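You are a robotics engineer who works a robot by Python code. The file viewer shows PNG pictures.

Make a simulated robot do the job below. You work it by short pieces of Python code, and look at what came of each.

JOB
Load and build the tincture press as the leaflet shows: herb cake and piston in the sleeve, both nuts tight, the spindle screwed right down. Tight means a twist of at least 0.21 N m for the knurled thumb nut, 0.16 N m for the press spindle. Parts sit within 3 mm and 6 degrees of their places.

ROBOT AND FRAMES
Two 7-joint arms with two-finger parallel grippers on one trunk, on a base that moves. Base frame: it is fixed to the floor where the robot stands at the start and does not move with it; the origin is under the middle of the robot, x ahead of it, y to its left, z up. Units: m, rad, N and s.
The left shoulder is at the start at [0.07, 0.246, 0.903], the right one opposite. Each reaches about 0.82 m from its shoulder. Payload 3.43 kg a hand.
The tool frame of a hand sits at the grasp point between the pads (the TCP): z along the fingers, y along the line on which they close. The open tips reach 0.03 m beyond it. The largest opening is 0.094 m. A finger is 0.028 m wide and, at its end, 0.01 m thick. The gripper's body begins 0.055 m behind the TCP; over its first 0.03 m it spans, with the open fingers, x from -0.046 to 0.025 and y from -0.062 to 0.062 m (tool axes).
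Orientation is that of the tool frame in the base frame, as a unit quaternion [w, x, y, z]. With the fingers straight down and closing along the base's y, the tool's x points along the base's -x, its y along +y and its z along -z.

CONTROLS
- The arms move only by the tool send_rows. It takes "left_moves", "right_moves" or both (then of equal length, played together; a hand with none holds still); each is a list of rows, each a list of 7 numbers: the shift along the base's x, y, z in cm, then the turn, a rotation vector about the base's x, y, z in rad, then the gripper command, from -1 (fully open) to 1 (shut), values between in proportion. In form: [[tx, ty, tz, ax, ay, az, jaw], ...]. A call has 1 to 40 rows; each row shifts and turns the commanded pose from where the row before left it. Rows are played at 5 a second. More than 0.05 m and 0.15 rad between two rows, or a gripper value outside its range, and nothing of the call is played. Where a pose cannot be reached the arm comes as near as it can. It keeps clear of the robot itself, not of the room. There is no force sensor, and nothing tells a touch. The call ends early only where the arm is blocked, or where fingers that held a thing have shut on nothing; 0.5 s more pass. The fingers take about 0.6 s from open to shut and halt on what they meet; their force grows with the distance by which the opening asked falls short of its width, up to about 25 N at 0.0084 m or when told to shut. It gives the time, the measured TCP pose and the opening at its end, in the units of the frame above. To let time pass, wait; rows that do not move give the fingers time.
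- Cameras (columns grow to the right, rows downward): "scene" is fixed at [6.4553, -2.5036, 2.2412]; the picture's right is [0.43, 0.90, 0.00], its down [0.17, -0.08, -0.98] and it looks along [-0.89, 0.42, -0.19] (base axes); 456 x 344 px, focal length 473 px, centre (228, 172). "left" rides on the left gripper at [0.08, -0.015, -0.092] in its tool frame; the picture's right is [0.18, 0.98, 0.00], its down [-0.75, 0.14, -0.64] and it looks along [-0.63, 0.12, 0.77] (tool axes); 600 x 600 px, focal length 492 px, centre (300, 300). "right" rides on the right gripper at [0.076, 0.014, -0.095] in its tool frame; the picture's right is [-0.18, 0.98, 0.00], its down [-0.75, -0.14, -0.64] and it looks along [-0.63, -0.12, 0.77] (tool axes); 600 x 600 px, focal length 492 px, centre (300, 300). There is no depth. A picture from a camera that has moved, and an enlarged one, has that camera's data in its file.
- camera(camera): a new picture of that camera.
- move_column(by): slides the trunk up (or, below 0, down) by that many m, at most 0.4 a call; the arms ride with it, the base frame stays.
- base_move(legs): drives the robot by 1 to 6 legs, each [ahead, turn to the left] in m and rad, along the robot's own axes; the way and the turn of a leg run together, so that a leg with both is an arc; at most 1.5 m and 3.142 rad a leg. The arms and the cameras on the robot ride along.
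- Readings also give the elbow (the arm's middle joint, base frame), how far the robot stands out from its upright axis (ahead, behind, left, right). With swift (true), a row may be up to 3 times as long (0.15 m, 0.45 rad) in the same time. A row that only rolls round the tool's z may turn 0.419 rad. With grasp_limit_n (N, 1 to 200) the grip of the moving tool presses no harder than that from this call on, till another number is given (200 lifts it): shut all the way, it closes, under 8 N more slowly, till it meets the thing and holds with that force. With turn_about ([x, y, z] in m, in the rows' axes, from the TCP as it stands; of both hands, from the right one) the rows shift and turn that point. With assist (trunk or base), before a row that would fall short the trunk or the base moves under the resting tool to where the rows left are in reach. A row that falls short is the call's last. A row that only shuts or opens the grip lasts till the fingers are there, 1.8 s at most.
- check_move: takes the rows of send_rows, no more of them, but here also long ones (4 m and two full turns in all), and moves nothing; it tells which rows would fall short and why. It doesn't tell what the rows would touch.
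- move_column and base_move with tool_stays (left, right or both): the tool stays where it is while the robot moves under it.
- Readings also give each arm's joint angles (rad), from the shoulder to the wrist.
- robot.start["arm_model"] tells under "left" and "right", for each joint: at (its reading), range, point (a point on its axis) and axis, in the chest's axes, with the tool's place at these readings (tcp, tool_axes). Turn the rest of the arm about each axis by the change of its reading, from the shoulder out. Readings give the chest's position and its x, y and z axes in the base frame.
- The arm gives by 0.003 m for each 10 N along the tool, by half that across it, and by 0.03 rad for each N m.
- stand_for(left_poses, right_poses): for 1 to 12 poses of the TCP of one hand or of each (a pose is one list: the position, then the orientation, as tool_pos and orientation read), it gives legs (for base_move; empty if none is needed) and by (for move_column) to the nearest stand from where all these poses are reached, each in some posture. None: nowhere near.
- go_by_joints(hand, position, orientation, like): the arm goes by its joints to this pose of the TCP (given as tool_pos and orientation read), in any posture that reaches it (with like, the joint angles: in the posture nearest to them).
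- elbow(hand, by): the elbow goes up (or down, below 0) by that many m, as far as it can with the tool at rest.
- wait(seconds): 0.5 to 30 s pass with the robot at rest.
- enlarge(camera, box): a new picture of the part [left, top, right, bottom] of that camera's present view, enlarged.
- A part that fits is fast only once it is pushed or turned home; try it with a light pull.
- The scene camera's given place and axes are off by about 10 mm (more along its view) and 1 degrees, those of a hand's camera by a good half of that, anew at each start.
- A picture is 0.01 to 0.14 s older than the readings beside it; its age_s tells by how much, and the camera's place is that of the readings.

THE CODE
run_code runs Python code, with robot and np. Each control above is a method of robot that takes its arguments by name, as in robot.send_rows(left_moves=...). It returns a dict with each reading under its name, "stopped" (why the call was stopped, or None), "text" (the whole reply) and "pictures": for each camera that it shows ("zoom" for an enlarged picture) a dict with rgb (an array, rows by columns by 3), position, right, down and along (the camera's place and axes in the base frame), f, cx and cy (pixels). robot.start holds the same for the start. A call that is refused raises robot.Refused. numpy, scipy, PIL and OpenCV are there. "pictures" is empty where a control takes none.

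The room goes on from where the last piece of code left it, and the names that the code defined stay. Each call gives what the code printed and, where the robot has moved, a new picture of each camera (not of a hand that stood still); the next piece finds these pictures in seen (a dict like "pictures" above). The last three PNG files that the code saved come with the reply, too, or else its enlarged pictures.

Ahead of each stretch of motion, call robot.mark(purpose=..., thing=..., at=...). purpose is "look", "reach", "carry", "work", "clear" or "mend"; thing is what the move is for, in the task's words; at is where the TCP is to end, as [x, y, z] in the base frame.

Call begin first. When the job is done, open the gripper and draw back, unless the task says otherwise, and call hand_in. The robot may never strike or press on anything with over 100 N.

Request:
begin()

```text
The code runs in /workdir/runs/start0.
time_s: 0.0
left_tool_pos: [0.5355, 0.1968, 1.115]
left_orientation: [0.001, 0.0, 1.0, 0.0]
left_opening: 0.0938
left_joint angles: [2.555, 0.026, 0.37, 0.546, 0.958, -2.766, 1.395]
left_elbow: [0.2516, 0.2431, 1.131]
right_tool_pos: [0.3665, -0.2134, 1.1389]
right_orientation: [0.001, 0.0, 1.0, 0.001]
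right_opening: 0.0939
right_joint angles: [2.96, 0.564, 0.916, 1.381, 0.695, -2.805, 1.92]
right_elbow: [0.134, -0.3795, 1.1536]
trunk travel left (down, up): [-0.483, 0.357]
robot x, y, heading: [-0.001, -0.0015, 0.003]
stands out: [0.587, 0.272, 0.309, 0.461]
chest position: [0.0005, 0.0003, 0.9024]
chest axes: [[1.0, 0.0, -0.0001], [0.0, 1.0, 0.0], [0.0001, 0.0, 1.0]]
at 0 s; pictures: scene, right, left
```

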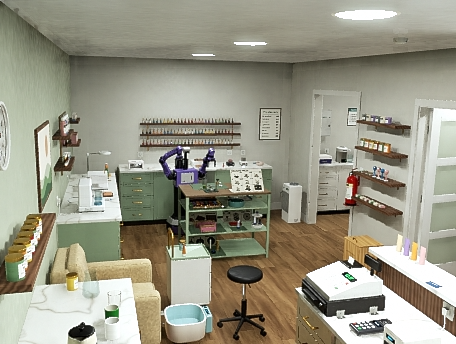

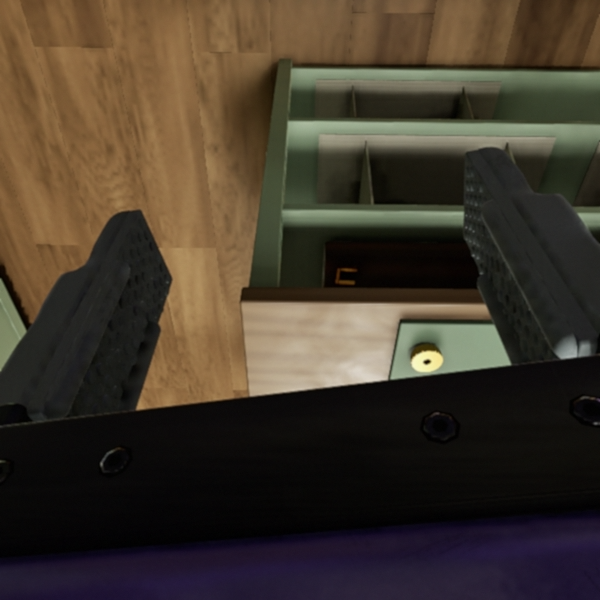

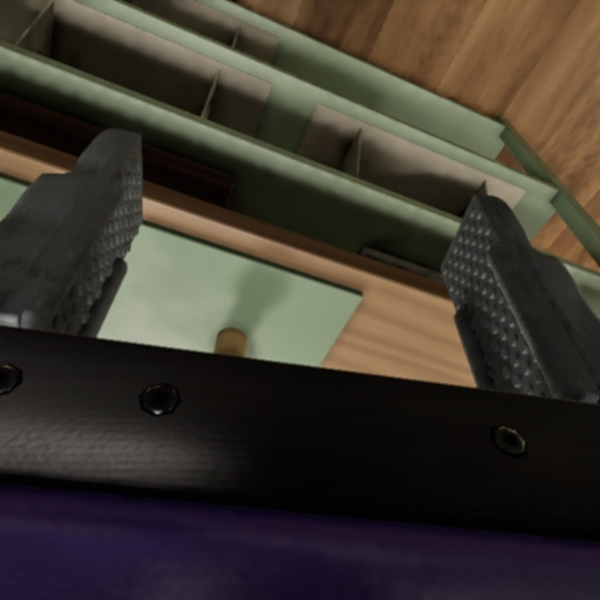

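```python
from PIL import Image
import json
print(robot.start.keys())
print(robot.start['text'])
print(robot.start['arm_model'])
for k,p in robot.start['pictures'].items():
    print(k,{a:b for a,b in p.items() if a!='rgb'})
r=robot.enlarge(camera='scene',box=[160,135,280,225])
print(r['text'])
r=robot.enlarge(camera='scene',box=[222,160,272,200])
print(r['pictures']['zoom']['rgb'].shape)
r=robot.enlarge(camera='scene',box=[180,165,235,205])
```

```text
dict_keys(['stopped', 'text', 'time_s', 'left_tool_pos', 'left_orientation', 'left_opening', 'left_joint angles', 'left_elbow', 'right_tool_pos', 'right_orientation', 'right_opening', 'right_joint angles', 'right_elbow', 'trunk travel left (down, up)', 'robot x, y, heading', 'stands out', 'chest position', 'chest axes', 'pictures', 'arm_model'])
time_s: 0.0
left_tool_pos: [0.5355, 0.1968, 1.115]
left_orientation: [0.001, 0.0, 1.0, 0.0]
left_opening: 0.0938
left_joint angles: [2.555, 0.026, 0.37, 0.546, 0.958, -2.766, 1.395]
left_elbow: [0.2516, 0.2431, 1.131]
right_tool_pos: [0.3665, -0.2134, 1.1389]
right_orientation: [0.001, 0.0, 1.0, 0.001]
right_opening: 0.0939
right_joint angles: [2.96, 0.564, 0.916, 1.381, 0.695, -2.805, 1.92]
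right_elbow: [0.134, -0.3795, 1.1536]
trunk travel left (down, up): [-0.483, 0.357]
robot x, y, heading: [-0.001, -0.0015, 0.003]
stands out: [0.587, 0.272, 0.309, 0.461]
chest position: [0.0005, 0.0003, 0.9024]
chest axes: [[1.0, 0.0, -0.0001], [0.0, 1.0, 0.0], [0.0001, 0.0, 1.0]]
{'left': {'at': [2.55569, 0.02583, 0.37071, 0.54542, 0.95766, -2.766, 1.39365], 'range': [[-1.15192, 2.96706], [-0.40143, 2.56563], [-2.56563, 2.56563], [0.03491, 2.51327], [-2.86234, 2.86234], [-2.86234, 2.86234], [-3.00197, 3.00197]], 'point': [[0.0699, 0.1771, 0.0001], [0.0699, 0.2463, 0.0001], [0.1179, 0.2486, 0.0724], [0.2531, 0.2431, 0.2262], [0.3357, 0.2349, 0.2999], [0.5355, 0.1972, 0.402], [0.5356, 0.1972, 0.347]], 'axis': [[0.0, -1.0, 0.0], [-0.8333, 0.0, 0.5528], [-0.5526, -0.0258, -0.833], [0.2886, 0.9317, -0.2203], [-0.8781, 0.1659, -0.4488], [-0.8533, -0.1525, 0.4986], [-0.0017, -0.0004, 1.0]], 'slides': [False, False, False, False, False, False, False], 'tcp': [0.5358, 0.1972, 0.212], 'tool_axes': [[-1.0, 0.0004, -0.0017], [0.0004, 1.0, 0.0004], [0.0017, 0.0004, -1.0]]}, 'right': {'at': [2.96008, 0.56304, 0.91665, 1.37968, 0.69482, -2.80457, 1.91951], 'range': [[-1.15192, 2.96706], [-0.40143, 2.56563], [-2.56563, 2.56563], [0.03491, 2.51327], [-2.86234, 2.86234], [-2.86234, 2.86234], [-3.00197, 3.00197]], 'point': [[0.0699, -0.177, 0.0001], [0.0699, -0.2462, 0.0001], [0.0831, -0.2926, 0.0723], [0.1341, -0.3809, 0.25], [0.2087, -0.3405, 0.3217], [0.366, -0.2137, 0.4261], [0.3661, -0.2136, 0.3711]], 'axis': [[0.0, -1.0, 0.0], [0.9836, 0.0, -0.1804], [0.1526, -0.5337, 0.8318], [-0.7219, 0.5146, 0.4626], [0.6916, 0.5576, 0.4591], [0.8141, 0.2978, -0.4986], [0.0016, 0.001, -1.0]], 'slides': [False, False, False, False, False, False, False], 'tcp': [0.3664, -0.2135, 0.2361], 'tool_axes':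 [[-1.0, -0.0016, -0.0016], [-0.0016, 1.0, 0.001], [0.0016, 0.001, -1.0]]}}
scene {'position': array([ 6.4553, -2.5036,  2.2412]), 'right': array([0.4315, 0.9021, 0.    ]), 'down': array([ 0.1743, -0.0834, -0.9811]), 'along': array([-0.8851,  0.4234, -0.1933]), 'f': 472.6, 'cx': 228.0, 'cy': 172.0, 'age_s': 0.092}
right {'position': array([ 0.2903, -0.2001,  1.2348]), 'right': array([0.1825, 0.9832, 0.0021]), 'down': array([ 0.7518, -0.141 ,  0.6441]), 'along': array([ 0.6336, -0.1159, -0.765 ]), 'f': 491.5, 'cx': 300.0, 'cy': 300.0, 'age_s': 0.053}
left {'position': array([0.4569, 0.1833, 1.2062]), 'right': array([-1.837e-01,  9.830e-01, -6.000e-04]), 'down': array([0.7519, 0.141 , 0.6441]), 'along': array([ 0.6332,  0.1179, -0.7649]), 'f': 491.5, 'cx': 300.0, 'cy': 300.0, 'age_s': 0.036}
3.80 times; it has an f, cx and cy of its own
(344, 456, 3)
at 0 s; pictures: 002_zoom.png, 003_zoom.png, 004_zoom.png
```

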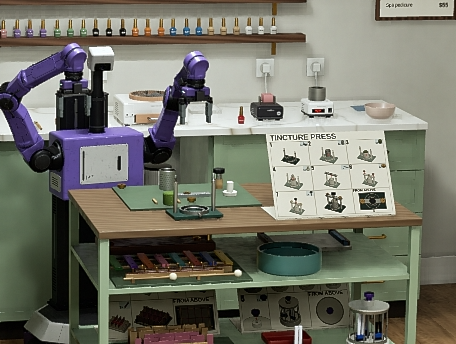

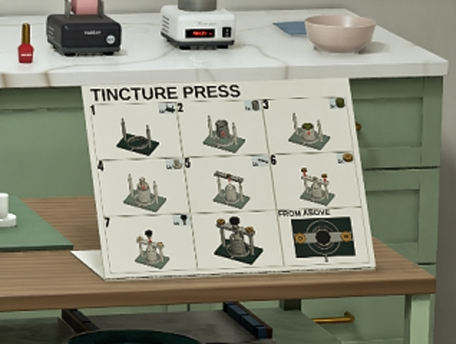

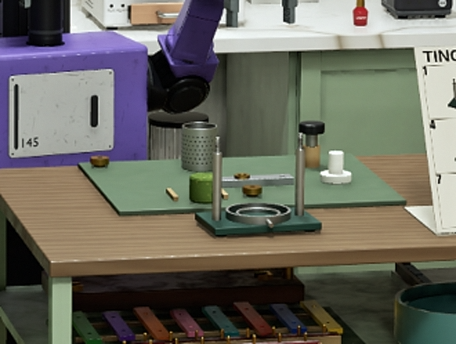

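```python
import cv2
def zoom(cam,box,name,scale=2,n=1):
    acc=[]
    for i in range(n):
        r=robot.enlarge(camera=cam,box=box)
        p=r['pictures']['zoom']
        acc.append(p['rgb'].astype(float))
    im=np.mean(acc,0).clip(0,255).astype(np.uint8)
    p=dict(p); p['rgb']=im
    if name:
        Image.fromarray(cv2.resize(im,None,fx=scale,fy=scale,interpolation=cv2.INTER_CUBIC)).save(name)
    return p
zl=zoom('scene',[229,167,266,195],'leaf.png',3,6)
zp=zoom('scene',[186,172,231,198],'parts.png',3,6)
print({a:b for a,b in zp.items() if a!='rgb'}, zp['rgb'].shape)
```

```text
{'position': array([ 6.4553, -2.5036,  2.2412]), 'right': array([0.4315, 0.9021, 0.    ]), 'down': array([ 0.1743, -0.0834, -0.9811]), 'along': array([-0.8851,  0.4234, -0.1933]), 'f': 4788.7, 'cx': 425.6, 'cy': 40.3, 'age_s': 0.092} (344, 456, 3)
at 0 s; pictures: leaf.png, parts.png
```

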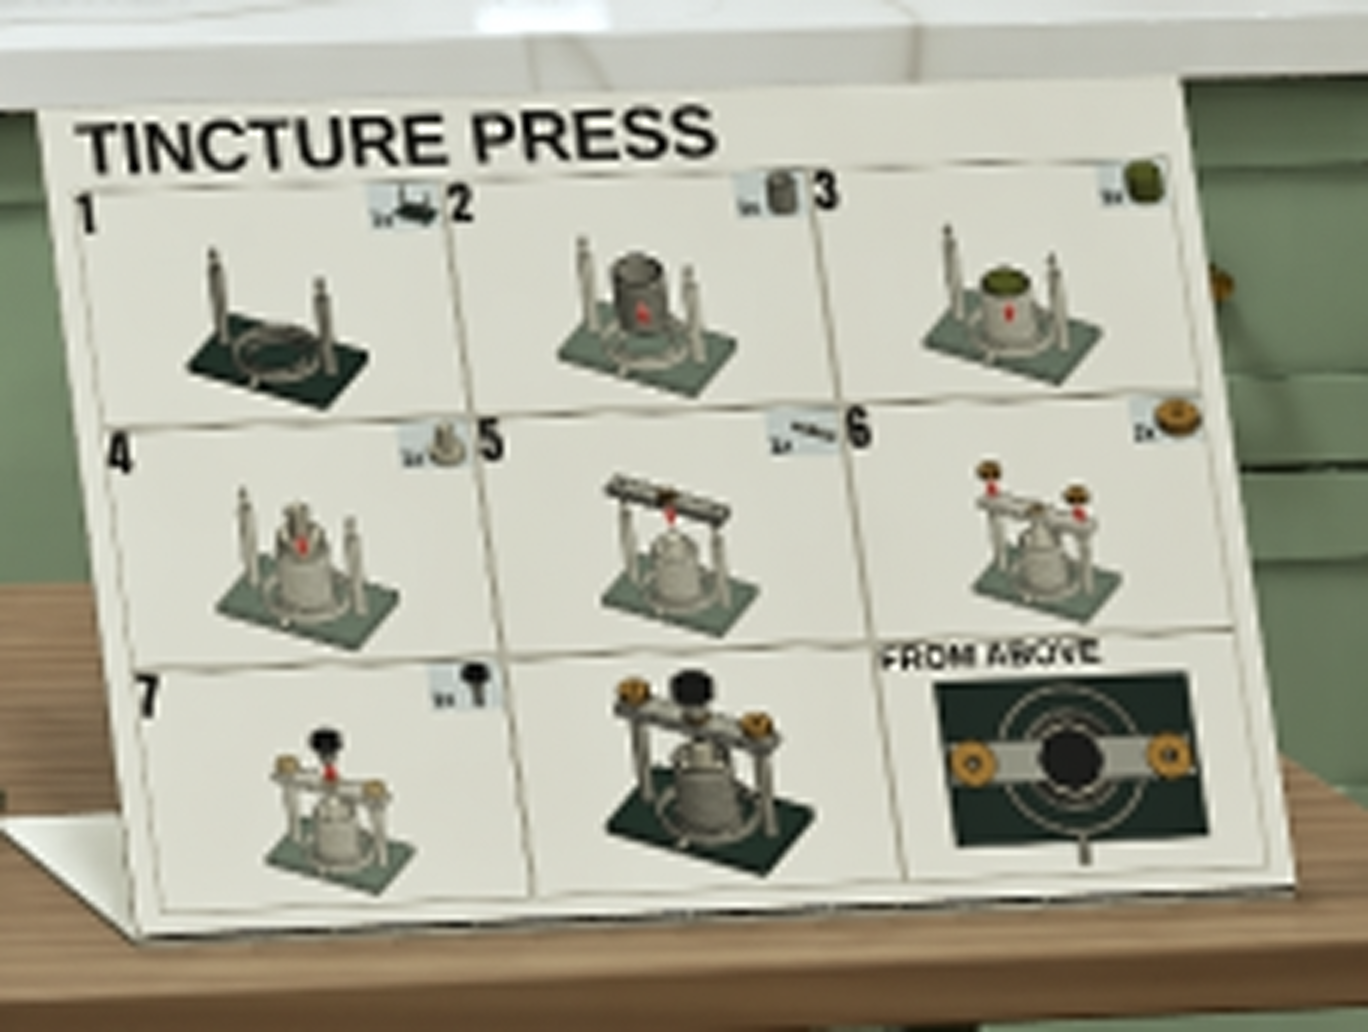

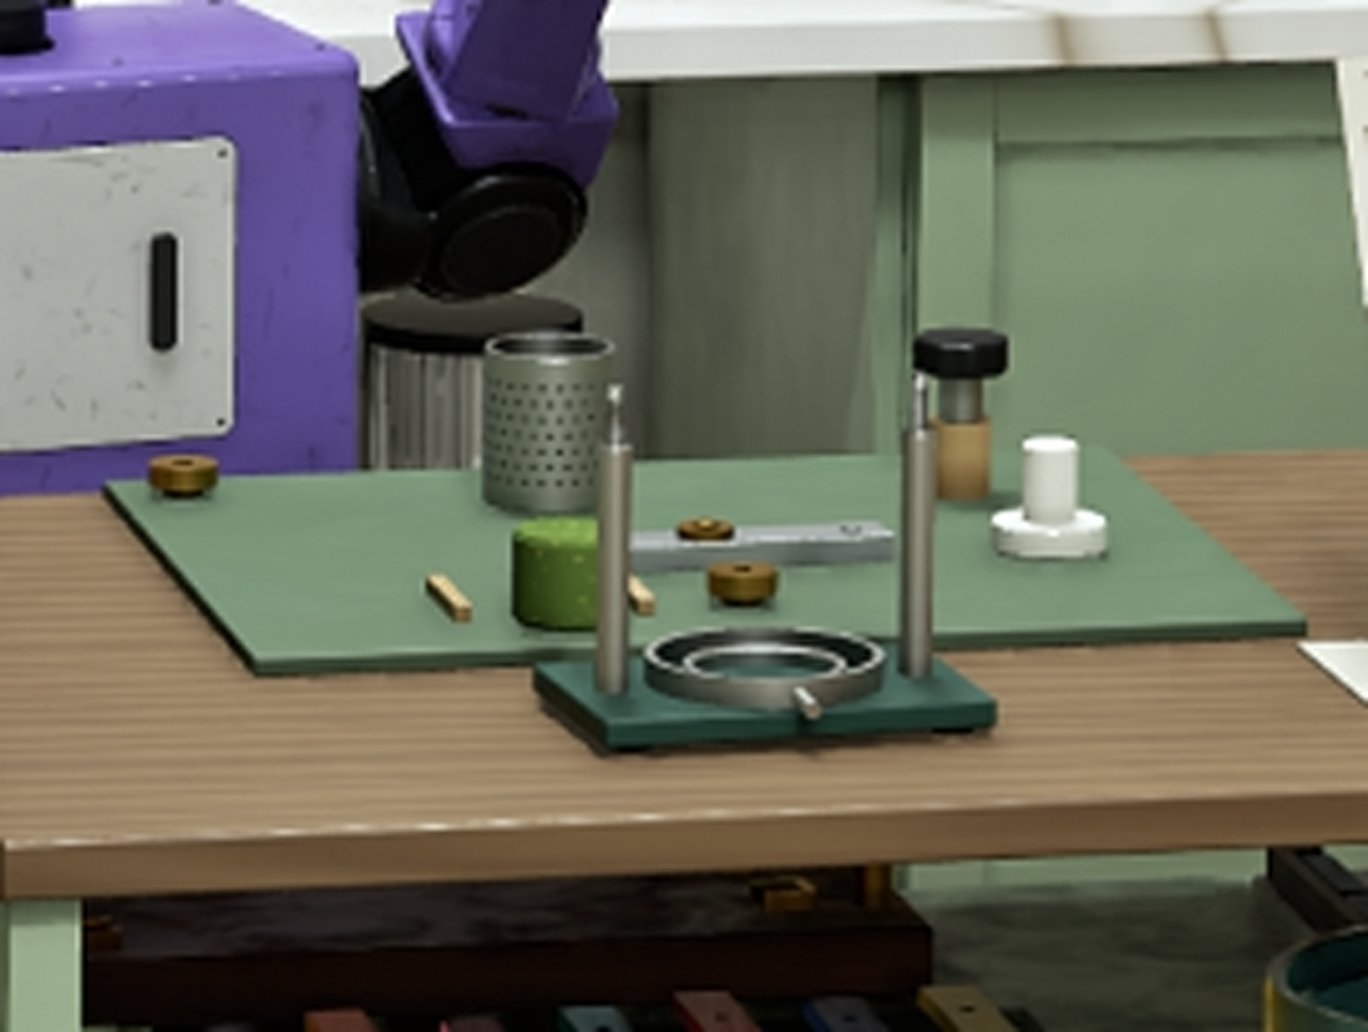

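```python
from scipy.spatial.transform import Rotation as Rot
np.set_printoptions(precision=4,suppress=True,linewidth=160)
def ray(p,u,v):
    d=np.array(p['along'])+np.array(p['right'])*(u-p['cx'])/p['f']+np.array(p['down'])*(v-p['cy'])/p['f']
    return np.array(p['position'],float),d/np.linalg.norm(d)
def onz(p,u,v,z):
    o,d=ray(p,u,v); return o+d*(z-o[2])/d[2]
def proj(p,X):
    X=np.asarray(X,float)-np.array(p['position'])
    z=X@np.array(p['along'])
    return np.stack([p['cx']+p['f']*(X@np.array(p['right']))/z,p['cy']+p['f']*(X@np.array(p['down']))/z],-1)
def tri(*obs):
    A=np.zeros((3,3));b=np.zeros(3);rs=[]
    for p,u,v in obs:
        o,d=ray(p,u,v);M=np.eye(3)-np.outer(d,d);A+=M;b+=M@o;rs.append((o,M))
    X=np.linalg.solve(A,b)
    return X,[round(float(np.linalg.norm(M@(X-o))),4) for o,M in rs]
S0=robot.start['pictures']
print(tri((S0['right'],400,321),(zp,105/3,483/3)))
print(tri((S0['right'],427,361),(zp,183/3,460/3)))
print(tri((S0['left'],362,293),(zp,1108/3,448/3)))
a=zoom('right',[370,280,490,400],'r0.png',1.5,3)
b=zoom('left',[180,250,380,450],'l0.png',1.5,3)
c=zoom('scene',[170,160,280,265],'s0.png',3,3)
```

```text
(array([ 0.6049, -0.2198,  0.8662]), [0.0626, 0.0626])
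(array([ 0.6393, -0.1981,  0.8865]), [0.0626, 0.0626])
(array([0.6849, 0.2304, 0.8616]), [0.0606, 0.0606])
at 0 s; pictures: r0.png, l0.png, s0.png
```

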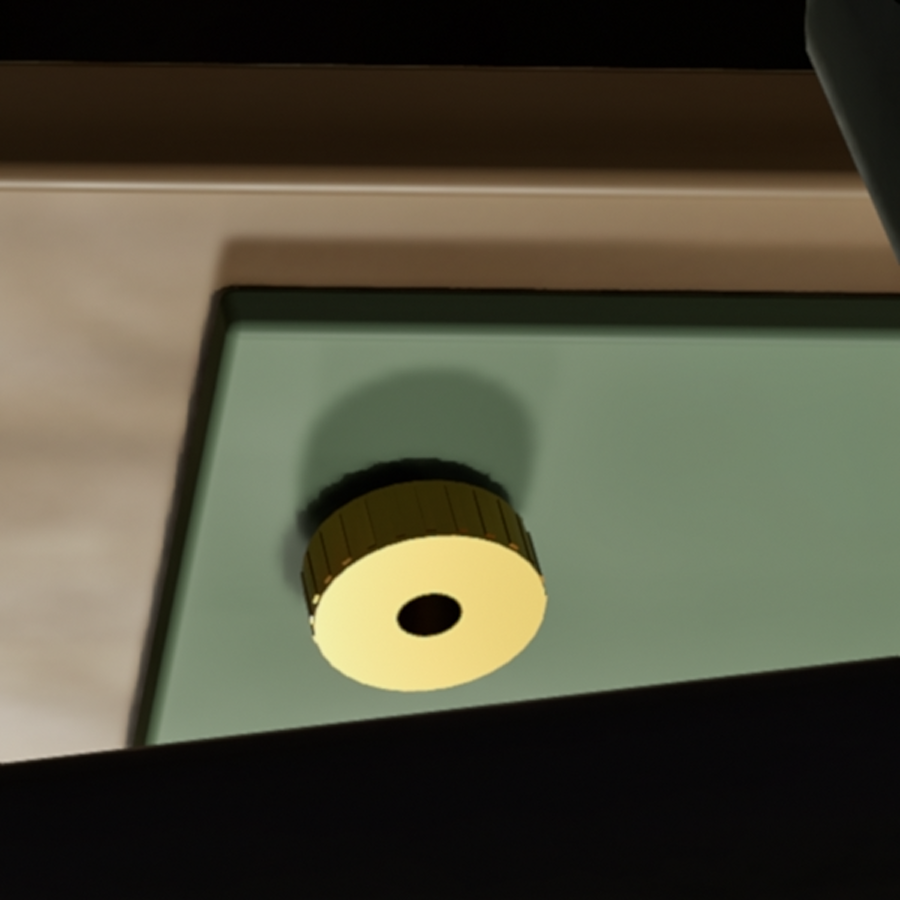

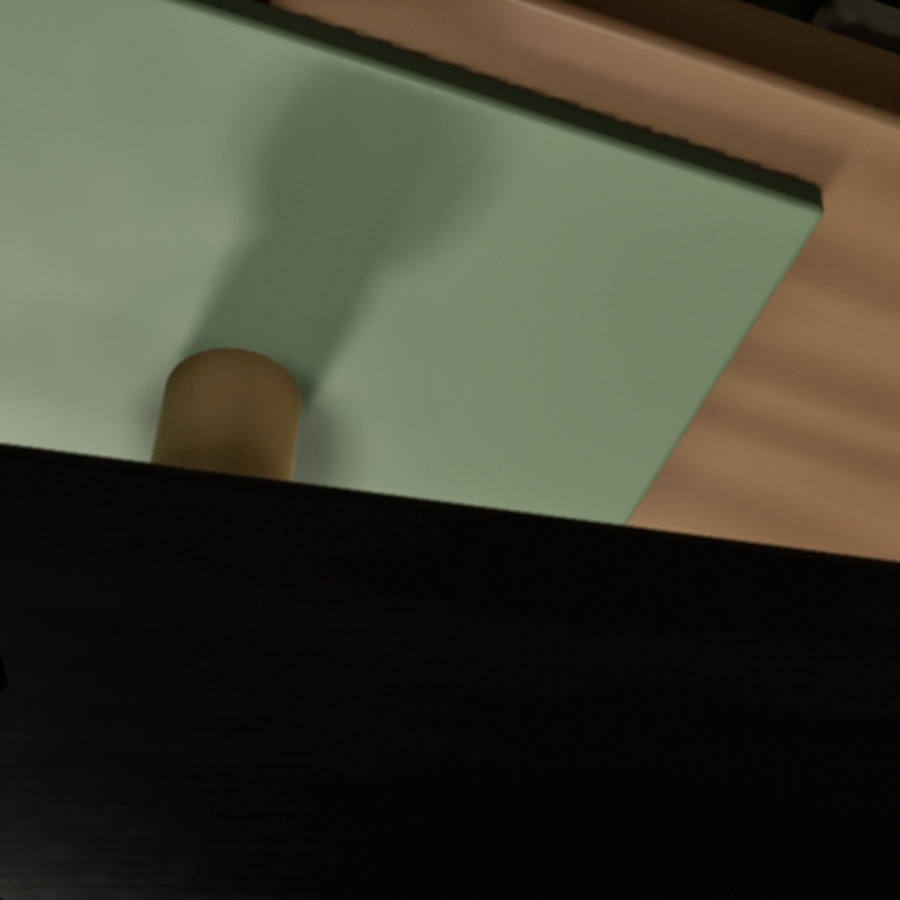

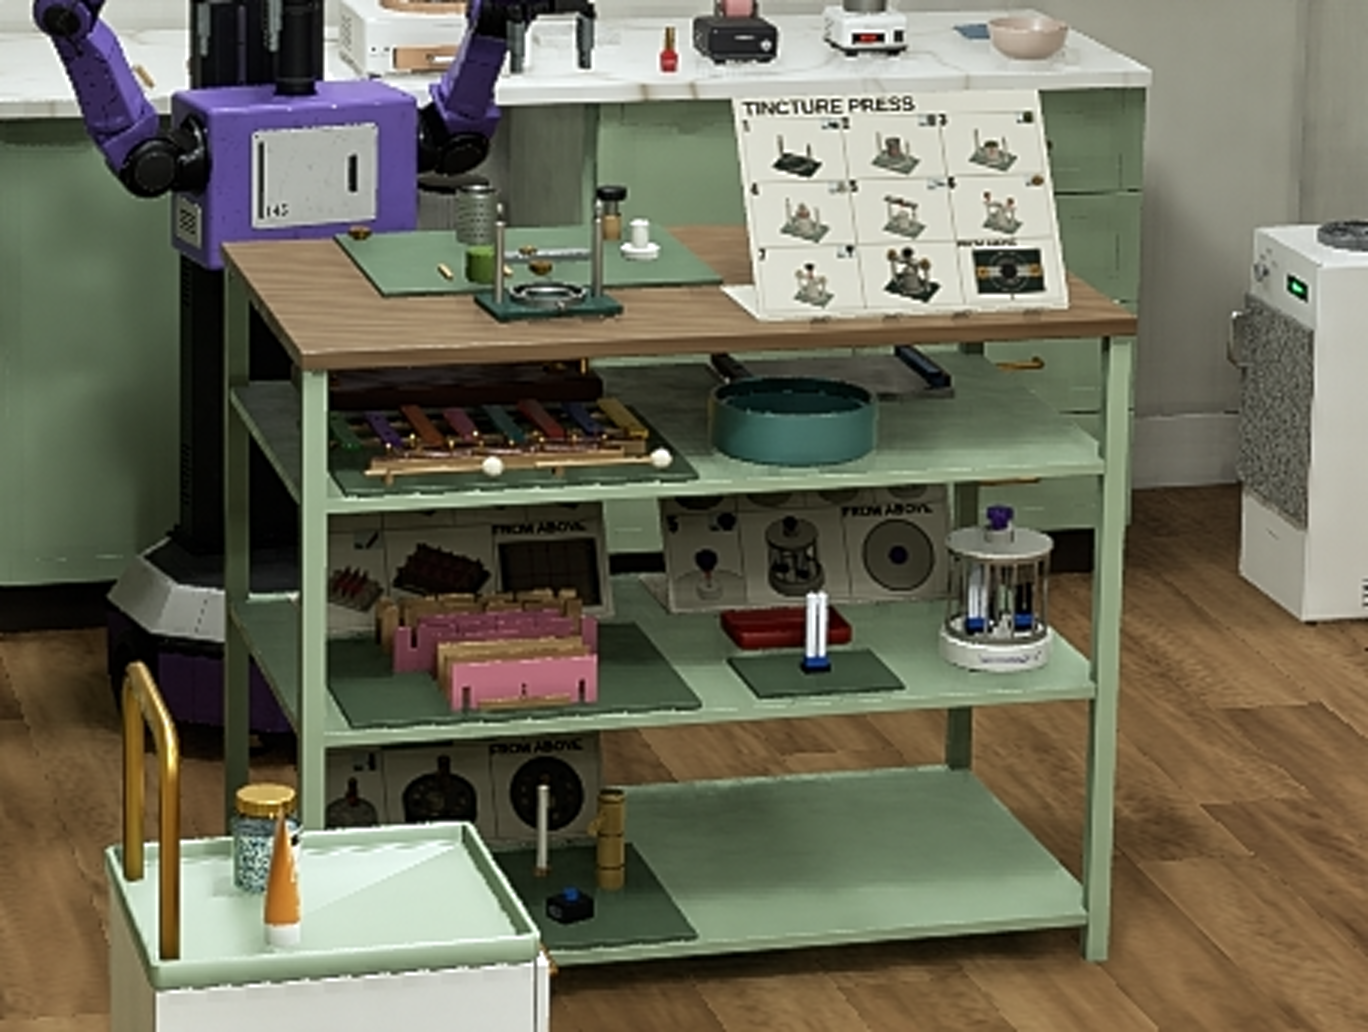

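```python
zg1=zoom('scene',[200,150,224,168],'g1.png',2,4)
zg2=zoom('scene',[174,146,198,164],'g2.png',2,4)
```

```text
at 0 s; pictures: g1.png, g2.png
```

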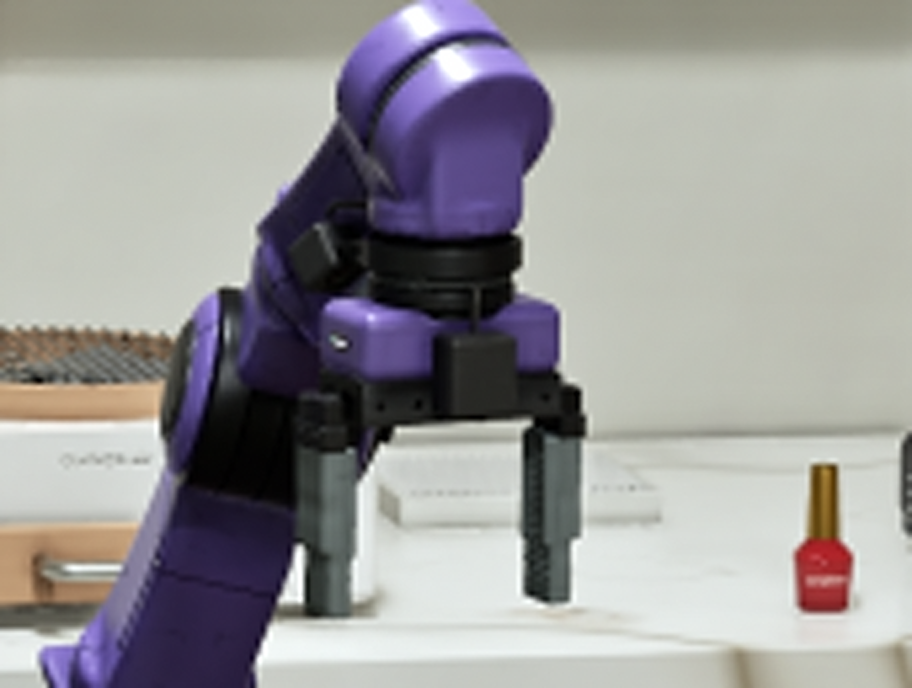

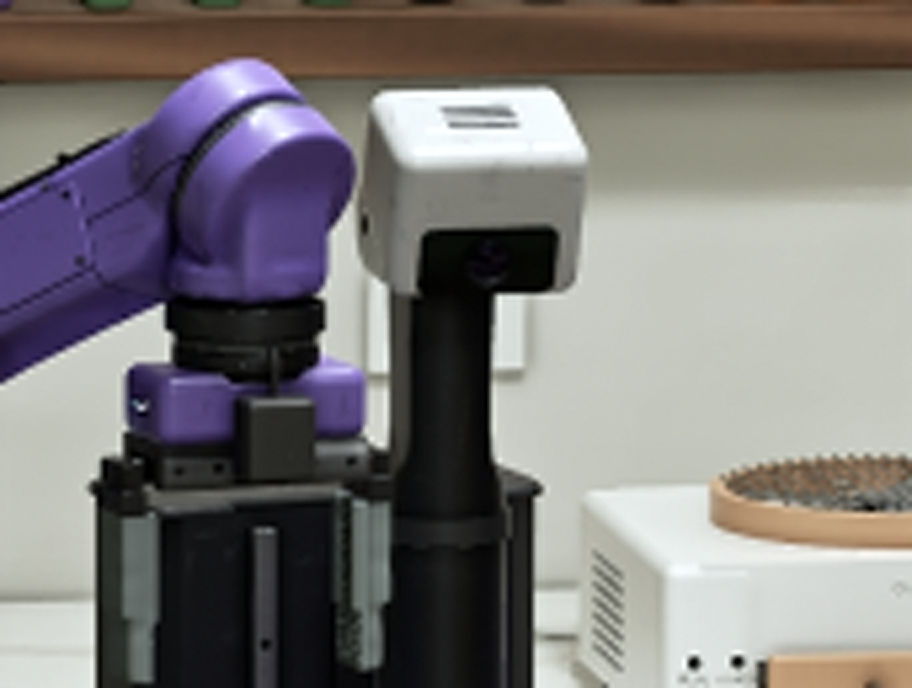

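```python
from scipy.optimize import least_squares
def corr(p,w,t=(0,0,0)):
    R=Rot.from_rotvec(w).as_matrix();q=dict(p)
    for k in('right','down','along'):q[k]=R@np.array(p[k])
    q['position']=np.array(p['position'])+np.array(t)
    return q
def res(x):
    w=x[:3];zt=x[3];r=[]
    for p,P,uv in[(zg1,[.5355,.1968-.052,1.085],(327,613)),(zg1,[.5355,.1968+.052,1.085],(547,600)),(zg2,[.3665,-.2134-.052,1.1089],(137,680)),(zg2,[.3665,-.2134+.052,1.1089],(360,668))]:
        r+=list((proj(corr(p,w),P)-np.array(uv)/2)/p['f']*6.6/0.002)
    for h,uv,uv2 in[('right',(400.7,323.3),(105,483)),('left',(362.7,297),(1108,448))]:
        P=onz(S0[h],*uv,zt)
        r+=list((proj(corr(zp,w),P)-np.array(uv2)/3)/zp['f']*6.6/0.005)
    return r
s=least_squares(res,[0,0,0,.85]);print(s.x,s.fun)
WS=s.x[:3];zt=s.x[3]
zpc=corr(zp,WS)
for n,uv in dict(m1=(105,483),m2=(1108,448),m3=(255,663),m4=(1305,622),nut1=(183,495),sleeve=(548,497),cake=(570,615),nut2=(742,600),piston=(1051,546),spind=(962,494),stick1a=(435,590),stick1b=(463,620),stick2b=(646,612),barend=(885,560),b1=(610,752),b2=(996,733),b3=(535,695),post1=(611,690+35),post2=(916,674+35),leaf=(1300,645)).items():
    print(n,onz(zpc,uv[0]/3,uv[1]/3,zt))
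print('mm/px',6.3/zp['f']/3*1000)
cc=corr(c,WS)
for n,uv in dict(t1=(222,243),t2=(302,355),t3=(1137,318),leaf1=(757,319),leaf2=(1070,308),leaf3=(722,288)).items():
    print(n,onz(cc,uv[0]/3,uv[1]/3,zt-.005))
print(onz(cc,1100/3,961/3,0))
print(onz(S0['right'],242,300,zt-.005),onz(S0['right'],285,60,0),onz(S0['left'],503,118,0))
```

```text
[ 0.0209 -0.0002 -0.014   0.89  ] [ 0.3954  0.1532 -0.261  -0.1732 -0.2275  0.1814  0.2732 -0.2884  0.7008  0.3488 -1.1554 -0.0305]
m1 [ 0.6153 -0.1637  0.89  ]
m2 [0.7103 0.2874 0.89  ]
m3 [ 0.9741 -0.2392  0.89  ]
m4 [1.0668 0.2098 0.89  ]
nut1 [ 0.6515 -0.1409  0.89  ]
sleeve [0.7145 0.0085 0.89  ]
cake [ 0.9381 -0.0785  0.89  ]
nut2 [0.9383 0.0023 0.89  ]
piston [0.8887 0.1737 0.89  ]
spind [0.776  0.1833 0.89  ]
stick1a [ 0.8715 -0.113   0.89  ]
stick1b [ 0.9302 -0.125   0.89  ]
stick2b [ 0.9447 -0.0458  0.89  ]
barend [0.888  0.0936 0.89  ]
b1 [ 1.1802 -0.1664  0.89  ]
b2 [ 1.2079 -0.0038  0.89  ]
b3 [ 1.0729 -0.1534  0.89  ]
post1 [ 1.1354 -0.1462  0.89  ]
post2 [ 1.1555 -0.016   0.89  ]
leaf [1.1062 0.1878 0.89  ]
mm/px 0.438532378307265
t1 [ 0.5865 -0.3178  0.885 ]
t2 [ 1.2348 -0.4545  0.885 ]
t3 [1.4474 0.6212 0.885 ]
leaf1 [1.2691 0.1587 0.885 ]
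leaf2 [1.3649 0.5693 0.885 ]
leaf3 [1.0904 0.1974 0.885 ]
[1.4265 0.6131 0.    ]
[ 0.5701 -0.3061  0.885 ] [ 0.5887 -0.2882  0.    ] [0.7921 0.7502 0.    ]
at 0 s; pictures: none, as the robot has not moved
```

```python
zr=zoom('scene',[110,140,330,305],'room.png',3,3)
zb=zoom('scene',[155,205,225,258],'base.png',3,3)
AM=robot.start['arm_model']
def fk(h,q,all=False):
    m=AM[h];R=np.eye(3);t=np.zeros(3);pts=[];axs=[]
    for a0,p,ax,qq in zip(m['at'],m['point'],m['axis'],q):
        p=np.array(p);ax=np.array(ax)/np.linalg.norm(ax)
        pts.append(R@p+t);axs.append(R@ax)
        Rj=Rot.from_rotvec(ax*(qq-a0)).as_matrix()
        t=R@(p-Rj@p)+t;R=R@Rj
    P=R@np.array(m['tcp'])+t;T=R@np.array(m['tool_axes']).T
    return (P,T,np.array(pts),np.array(axs)) if all else (P,T)
for h in('left','right'):
    q=np.array(AM[h]['at'])
    for e in(0.035,0.1,0.2,0.3,0.4,.55):
        q[3]=e;P,T,pts,_=fk(h,q,True);print(h,e,np.linalg.norm(pts[5]-pts[1]))
print(robot.stand_for(right_poses=[[1.145,-0.08,1.03,0,0,1,0]])['text'])
print(robot.check_move(left_moves=[[12,5,-15,0,0,0,-1]])['text'])
print(robot.check_move(left_moves=[[16,5,-15,0,0,0,-1]])['text'])
```

```text
left 0.035 0.6249412710765396
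left 0.1 0.6261858068462648
left 0.2 0.6268154528371125
left 0.3 0.6258863875857036
left 0.4 0.6234009690133817
left 0.55 0.6167695567422865
right 0.035 0.6249565894245526
right 0.1 0.6261996424437001
right 0.2 0.6268269601952282
right 0.3 0.6258955149110395
right 0.4 0.6234076704493493
right 0.55 0.6167725462045832
legs: [[0.0, 0.38], [0.4039, 0.0], [0.0, 0.667]]
by: 0.3
left hand would fall short: row 1 (row 1: the arm is stretched; short by 0.048 m and 0.0 rad; the last pose is in reach with the trunk moved by 0.05 m; with assist the robot looks for a place from which the rows are in reach)
left hand would fall short: row 1 (row 1: joint 6 at its end (1 is at the shoulder); short by 0.147 m and 0.0 rad; the last pose is in reach with the trunk moved by 0.2 m; with assist the robot looks for a place from which the rows are in reach)
at 0 s; pictures: scene, room.png, base.png
```

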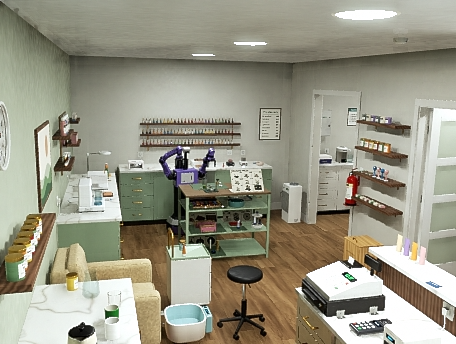

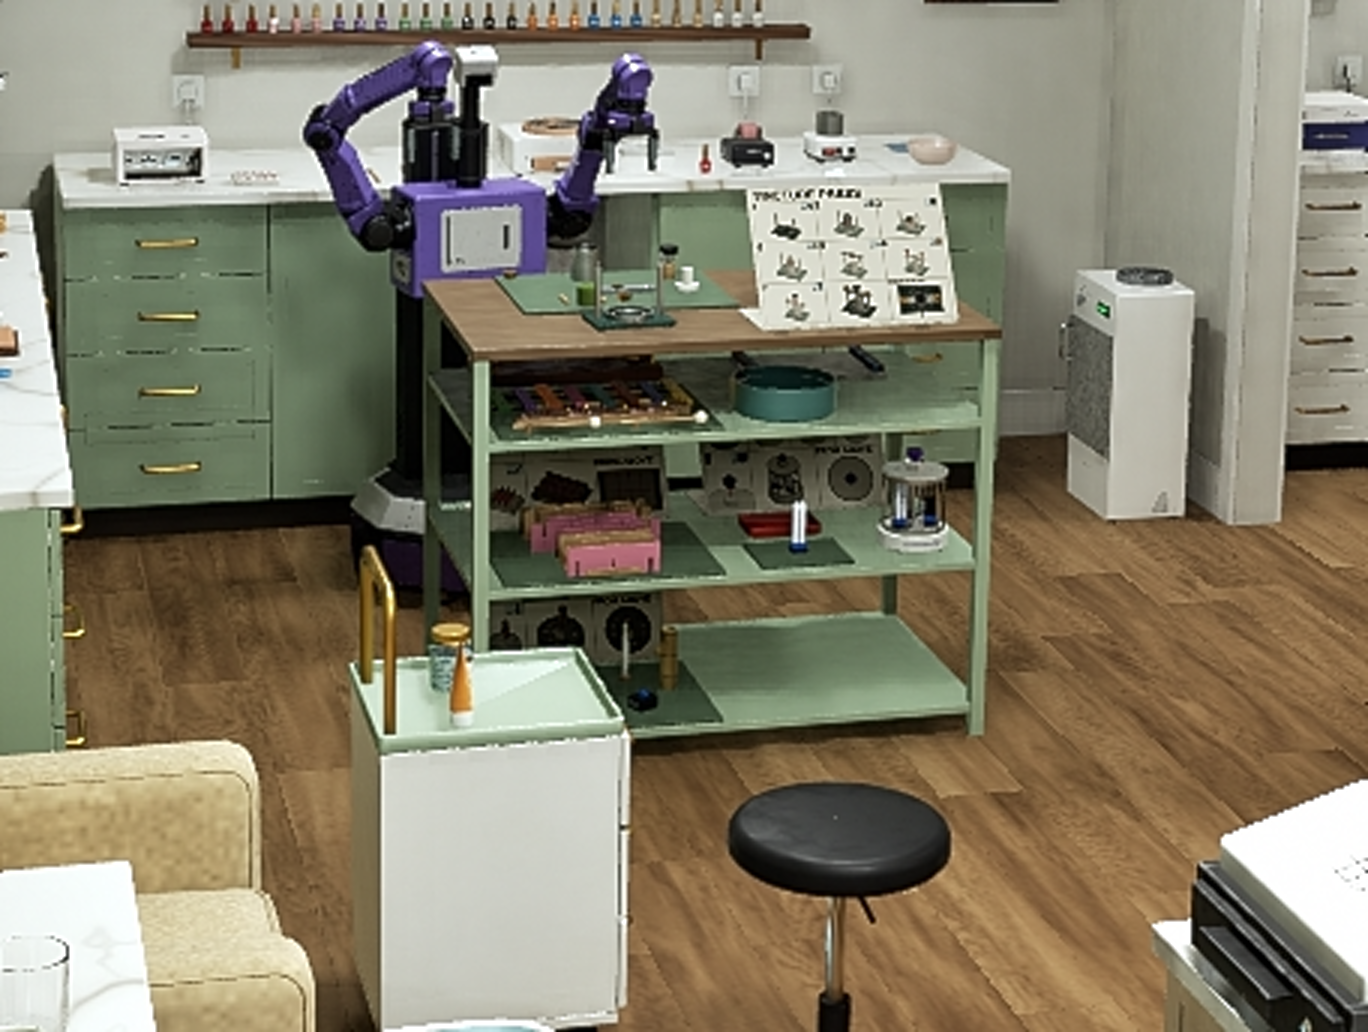

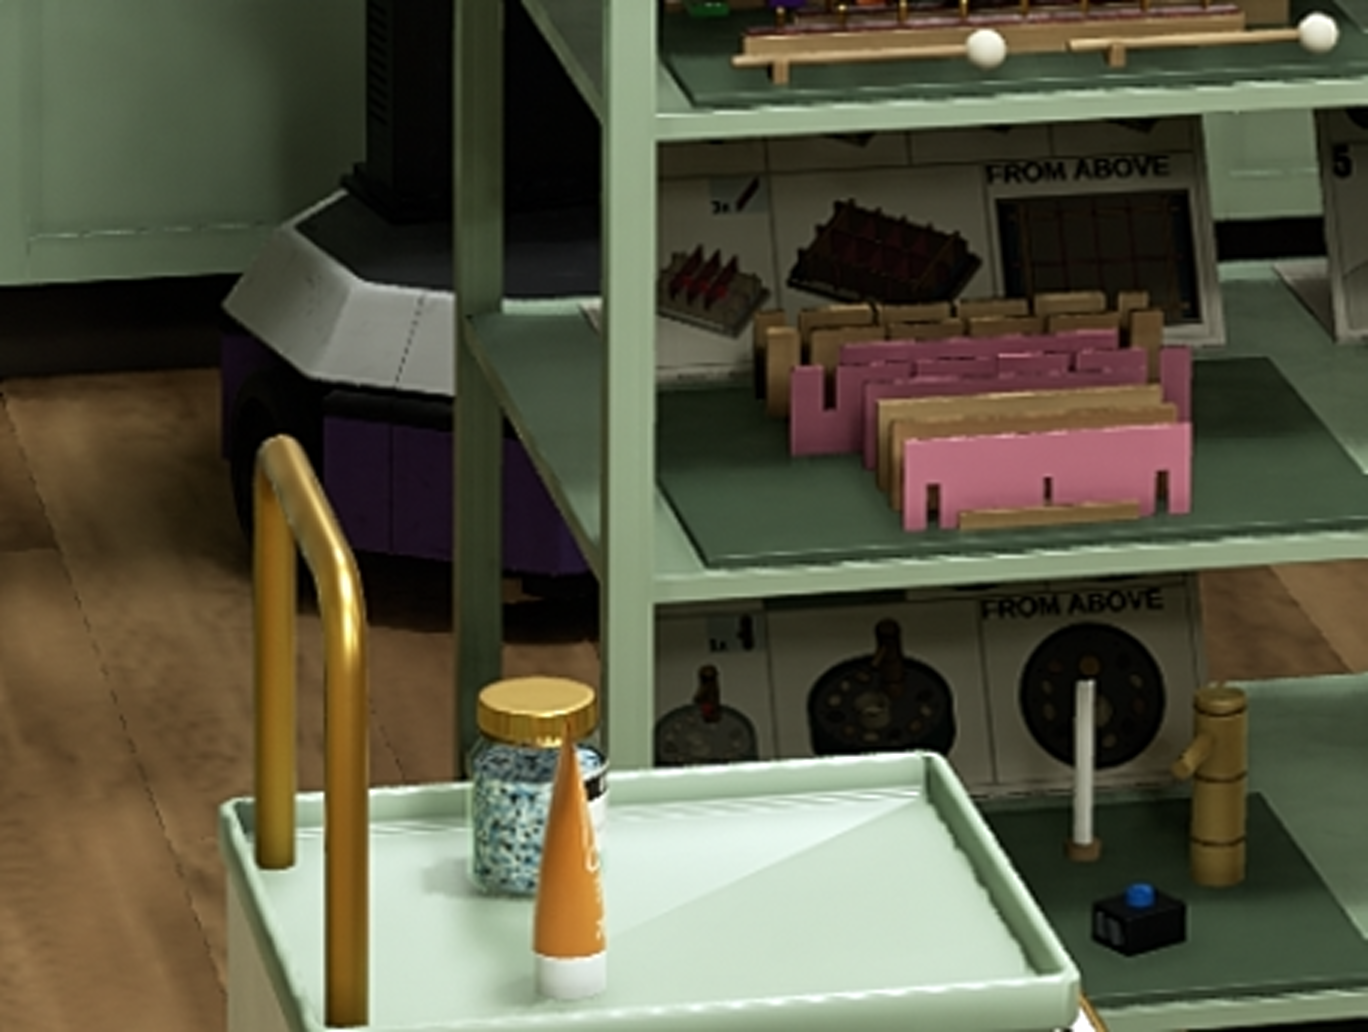

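```python
zrc=corr(zr,WS);zbc=corr(zb,WS)
TH=-np.arctan2(0.7921-0.5887,0.7502+0.2882)
print('heading',TH, -np.arctan2(0.095,0.4511))
e1=onz(S0['right'],250,300,.885);e2=onz(S0['left'],445,296,.885);print(e1,e2,-np.arctan2(*(e2-e1)[:2]))
print('side',onz(S0['right'],242,301,.885),onz(S0['right'],249,396,.885))
TH=-0.2
U=np.array([np.cos(TH),np.sin(TH),0]);V=np.array([-np.sin(TH),np.cos(TH),0]);O=np.array([0.572,-0.307,0])
def tf(P):P=np.array(P)-O;return np.array([P@U,P@V,P[2]])
def wf(u,v,z=0):return O+u*U+v*V+np.array([0,0,z])
for n,uv,z in[('counter top near',(73,503),.9),('counter top far',(30,210),.9),('counter top near',(73,503),.85),('counter top far',(30,210),.85),('back floor',(200,528),0),('trolley foot',(620,1020),0.05),('trolley foot',(383,1030),0.05),('leg',(975,735),0)]:
    P=onz(zrc,uv[0]/3,uv[1]/3,z);print(n,P,tf(P))
for uv in[(222,305),(303,378),(322,420),(392,388),(392,552),(590,570),(235,420),(367,100),(350,290),(292,228)]:
    o,d=ray(zbc,uv[0]/3,uv[1]/3)
    print(uv,[ (o+d*(y-o[1])/d[1]).round(3).tolist() for y in(-.15,-.2,-.22,-.24,-.26)])
zb2=zoom('scene',[160,212,192,240],'base2.png',3,4)
im=zb2['rgb'].astype(float);im=(255*(im/255)**.5).astype(np.uint8);Image.fromarray(cv2.resize(im,None,fx=3,fy=3,interpolation=cv2.INTER_CUBIC)).save('base2.png')
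```

```text
heading -0.1934292389505199 -0.20756325880056273
[ 0.5714 -0.2988  0.885 ] [0.6958 0.3529 0.885 ] -0.18850722524546557
side [ 0.5713 -0.3064  0.885 ] [ 0.7069 -0.3344  0.885 ]
counter top near [ 2.0008 -1.4305  0.9   ] [ 1.6235 -0.8172  0.9   ]
counter top far [-0.4363 -0.9296  0.9   ] [-0.8645 -0.8105  0.9   ]
counter top near [ 1.8347 -1.3905  0.85  ] [ 1.4528 -0.811   0.85  ]
counter top far [-0.6932 -0.8709  0.85  ] [-1.128  -0.8041  0.85  ]
back floor [-0.6433 -0.4679  0.    ] [-1.1591 -0.3991  0.    ]
trolley foot [ 2.4052 -0.6561  0.05  ] [1.866 0.022 0.05 ]
trolley foot [ 2.2812 -1.018   0.05  ] [ 1.8164 -0.3573  0.05  ]
leg [1.4221 0.6074 0.    ] [0.6515 1.0651 0.    ]
(222, 305) [[-0.392, -0.15, 0.095], [-0.246, -0.2, 0.141], [-0.188, -0.22, 0.159], [-0.13, -0.24, 0.177], [-0.072, -0.26, 0.195]]
(303, 378) [[-0.197, -0.15, 0.088], [-0.056, -0.2, 0.134], [0.001, -0.22, 0.152], [0.057, -0.24, 0.171], [0.114, -0.26, 0.189]]
(322, 420) [[-0.153, -0.15, 0.066], [-0.013, -0.2, 0.113], [0.043, -0.22, 0.131], [0.1, -0.24, 0.15], [0.156, -0.26, 0.168]]
(392, 388) [[0.007, -0.15, 0.138], [0.144, -0.2, 0.183], [0.198, -0.22, 0.2], [0.253, -0.24, 0.218], [0.308, -0.26, 0.236]]
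(392, 552) [[0.006, -0.15, 0.006], [0.143, -0.2, 0.053], [0.198, -0.22, 0.072], [0.253, -0.24, 0.091], [0.307, -0.26, 0.11]]
(590, 570) [[0.425, -0.15, 0.118], [0.554, -0.2, 0.163], [0.605, -0.22, 0.181], [0.656, -0.24, 0.199], [0.707, -0.26, 0.217]]
(235, 420) [[-0.361, -0.15, 0.007], [-0.217, -0.2, 0.054], [-0.159, -0.22, 0.073], [-0.101, -0.24, 0.092], [-0.043, -0.26, 0.111]]
(367, 100) [[-0.048, -0.15, 0.353], [0.09, -0.2, 0.393], [0.145, -0.22, 0.409], [0.201, -0.24, 0.426], [0.256, -0.26, 0.442]]
(350, 290) [[-0.088, -0.15, 0.19], [0.051, -0.2, 0.234], [0.107, -0.22, 0.251], [0.163, -0.24, 0.269], [0.218, -0.26, 0.286]]
(292, 228) [[-0.222, -0.15, 0.205], [-0.08, -0.2, 0.248], [-0.023, -0.22, 0.265], [0.033, -0.24, 0.283], [0.09, -0.26, 0.3]]
at 0 s; pictures: base2.png
```

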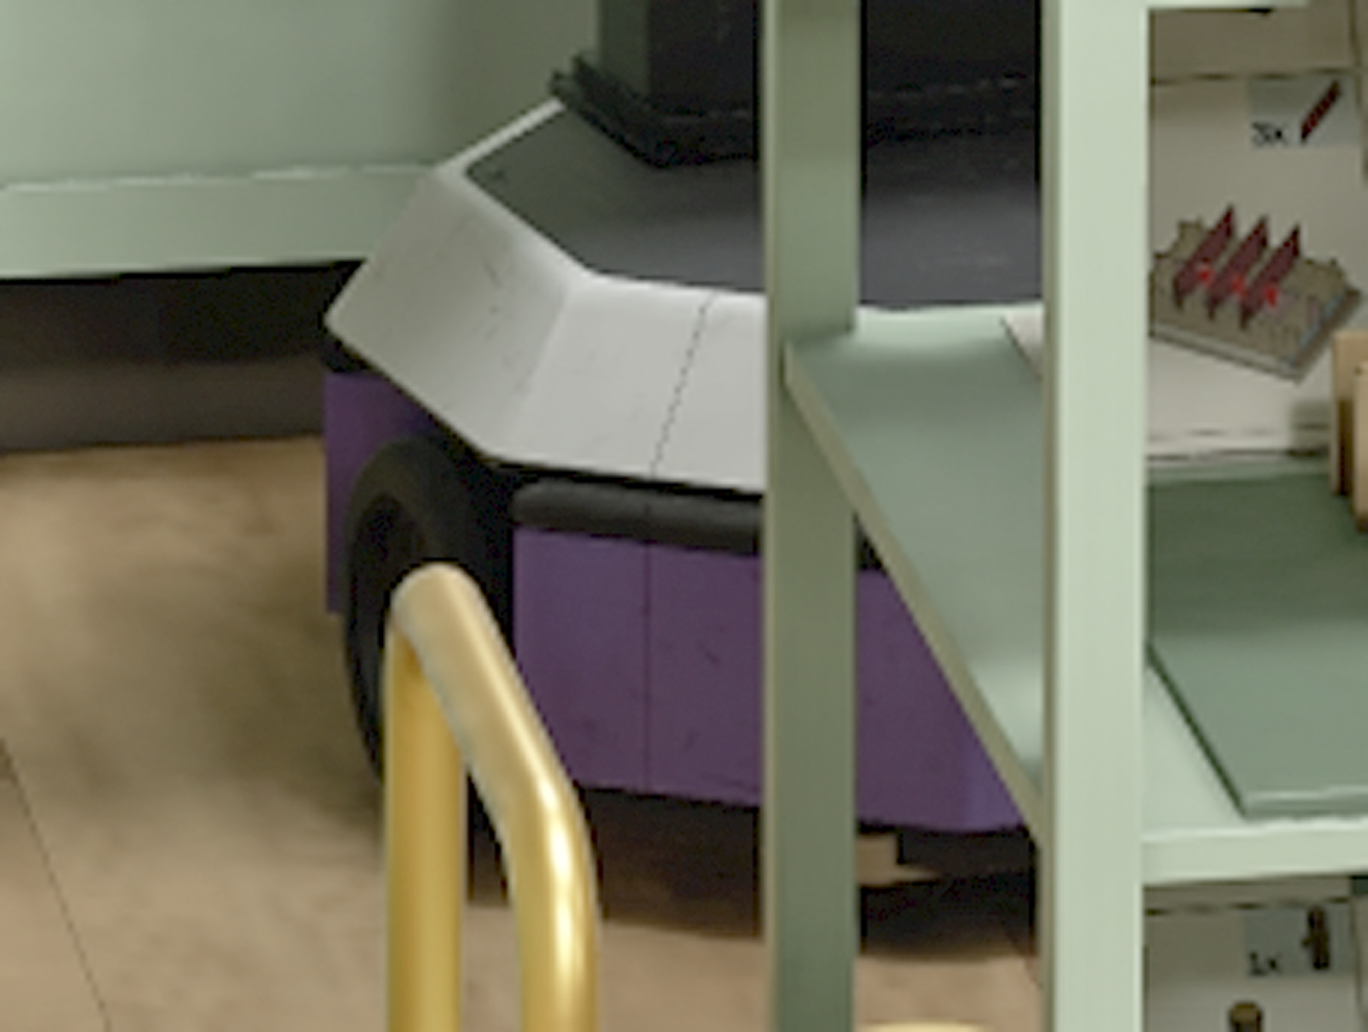

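```python
zc=zoom('scene',[45,135,165,255],'counter.png',3,3)
zf1=zoom('left',[0,110,240,350],'f1.png',1.6,3)
zf2=zoom('left',[370,180,600,410],'f2.png',1.6,3)
```

```text
at 0 s; pictures: counter.png, f1.png, f2.png
```

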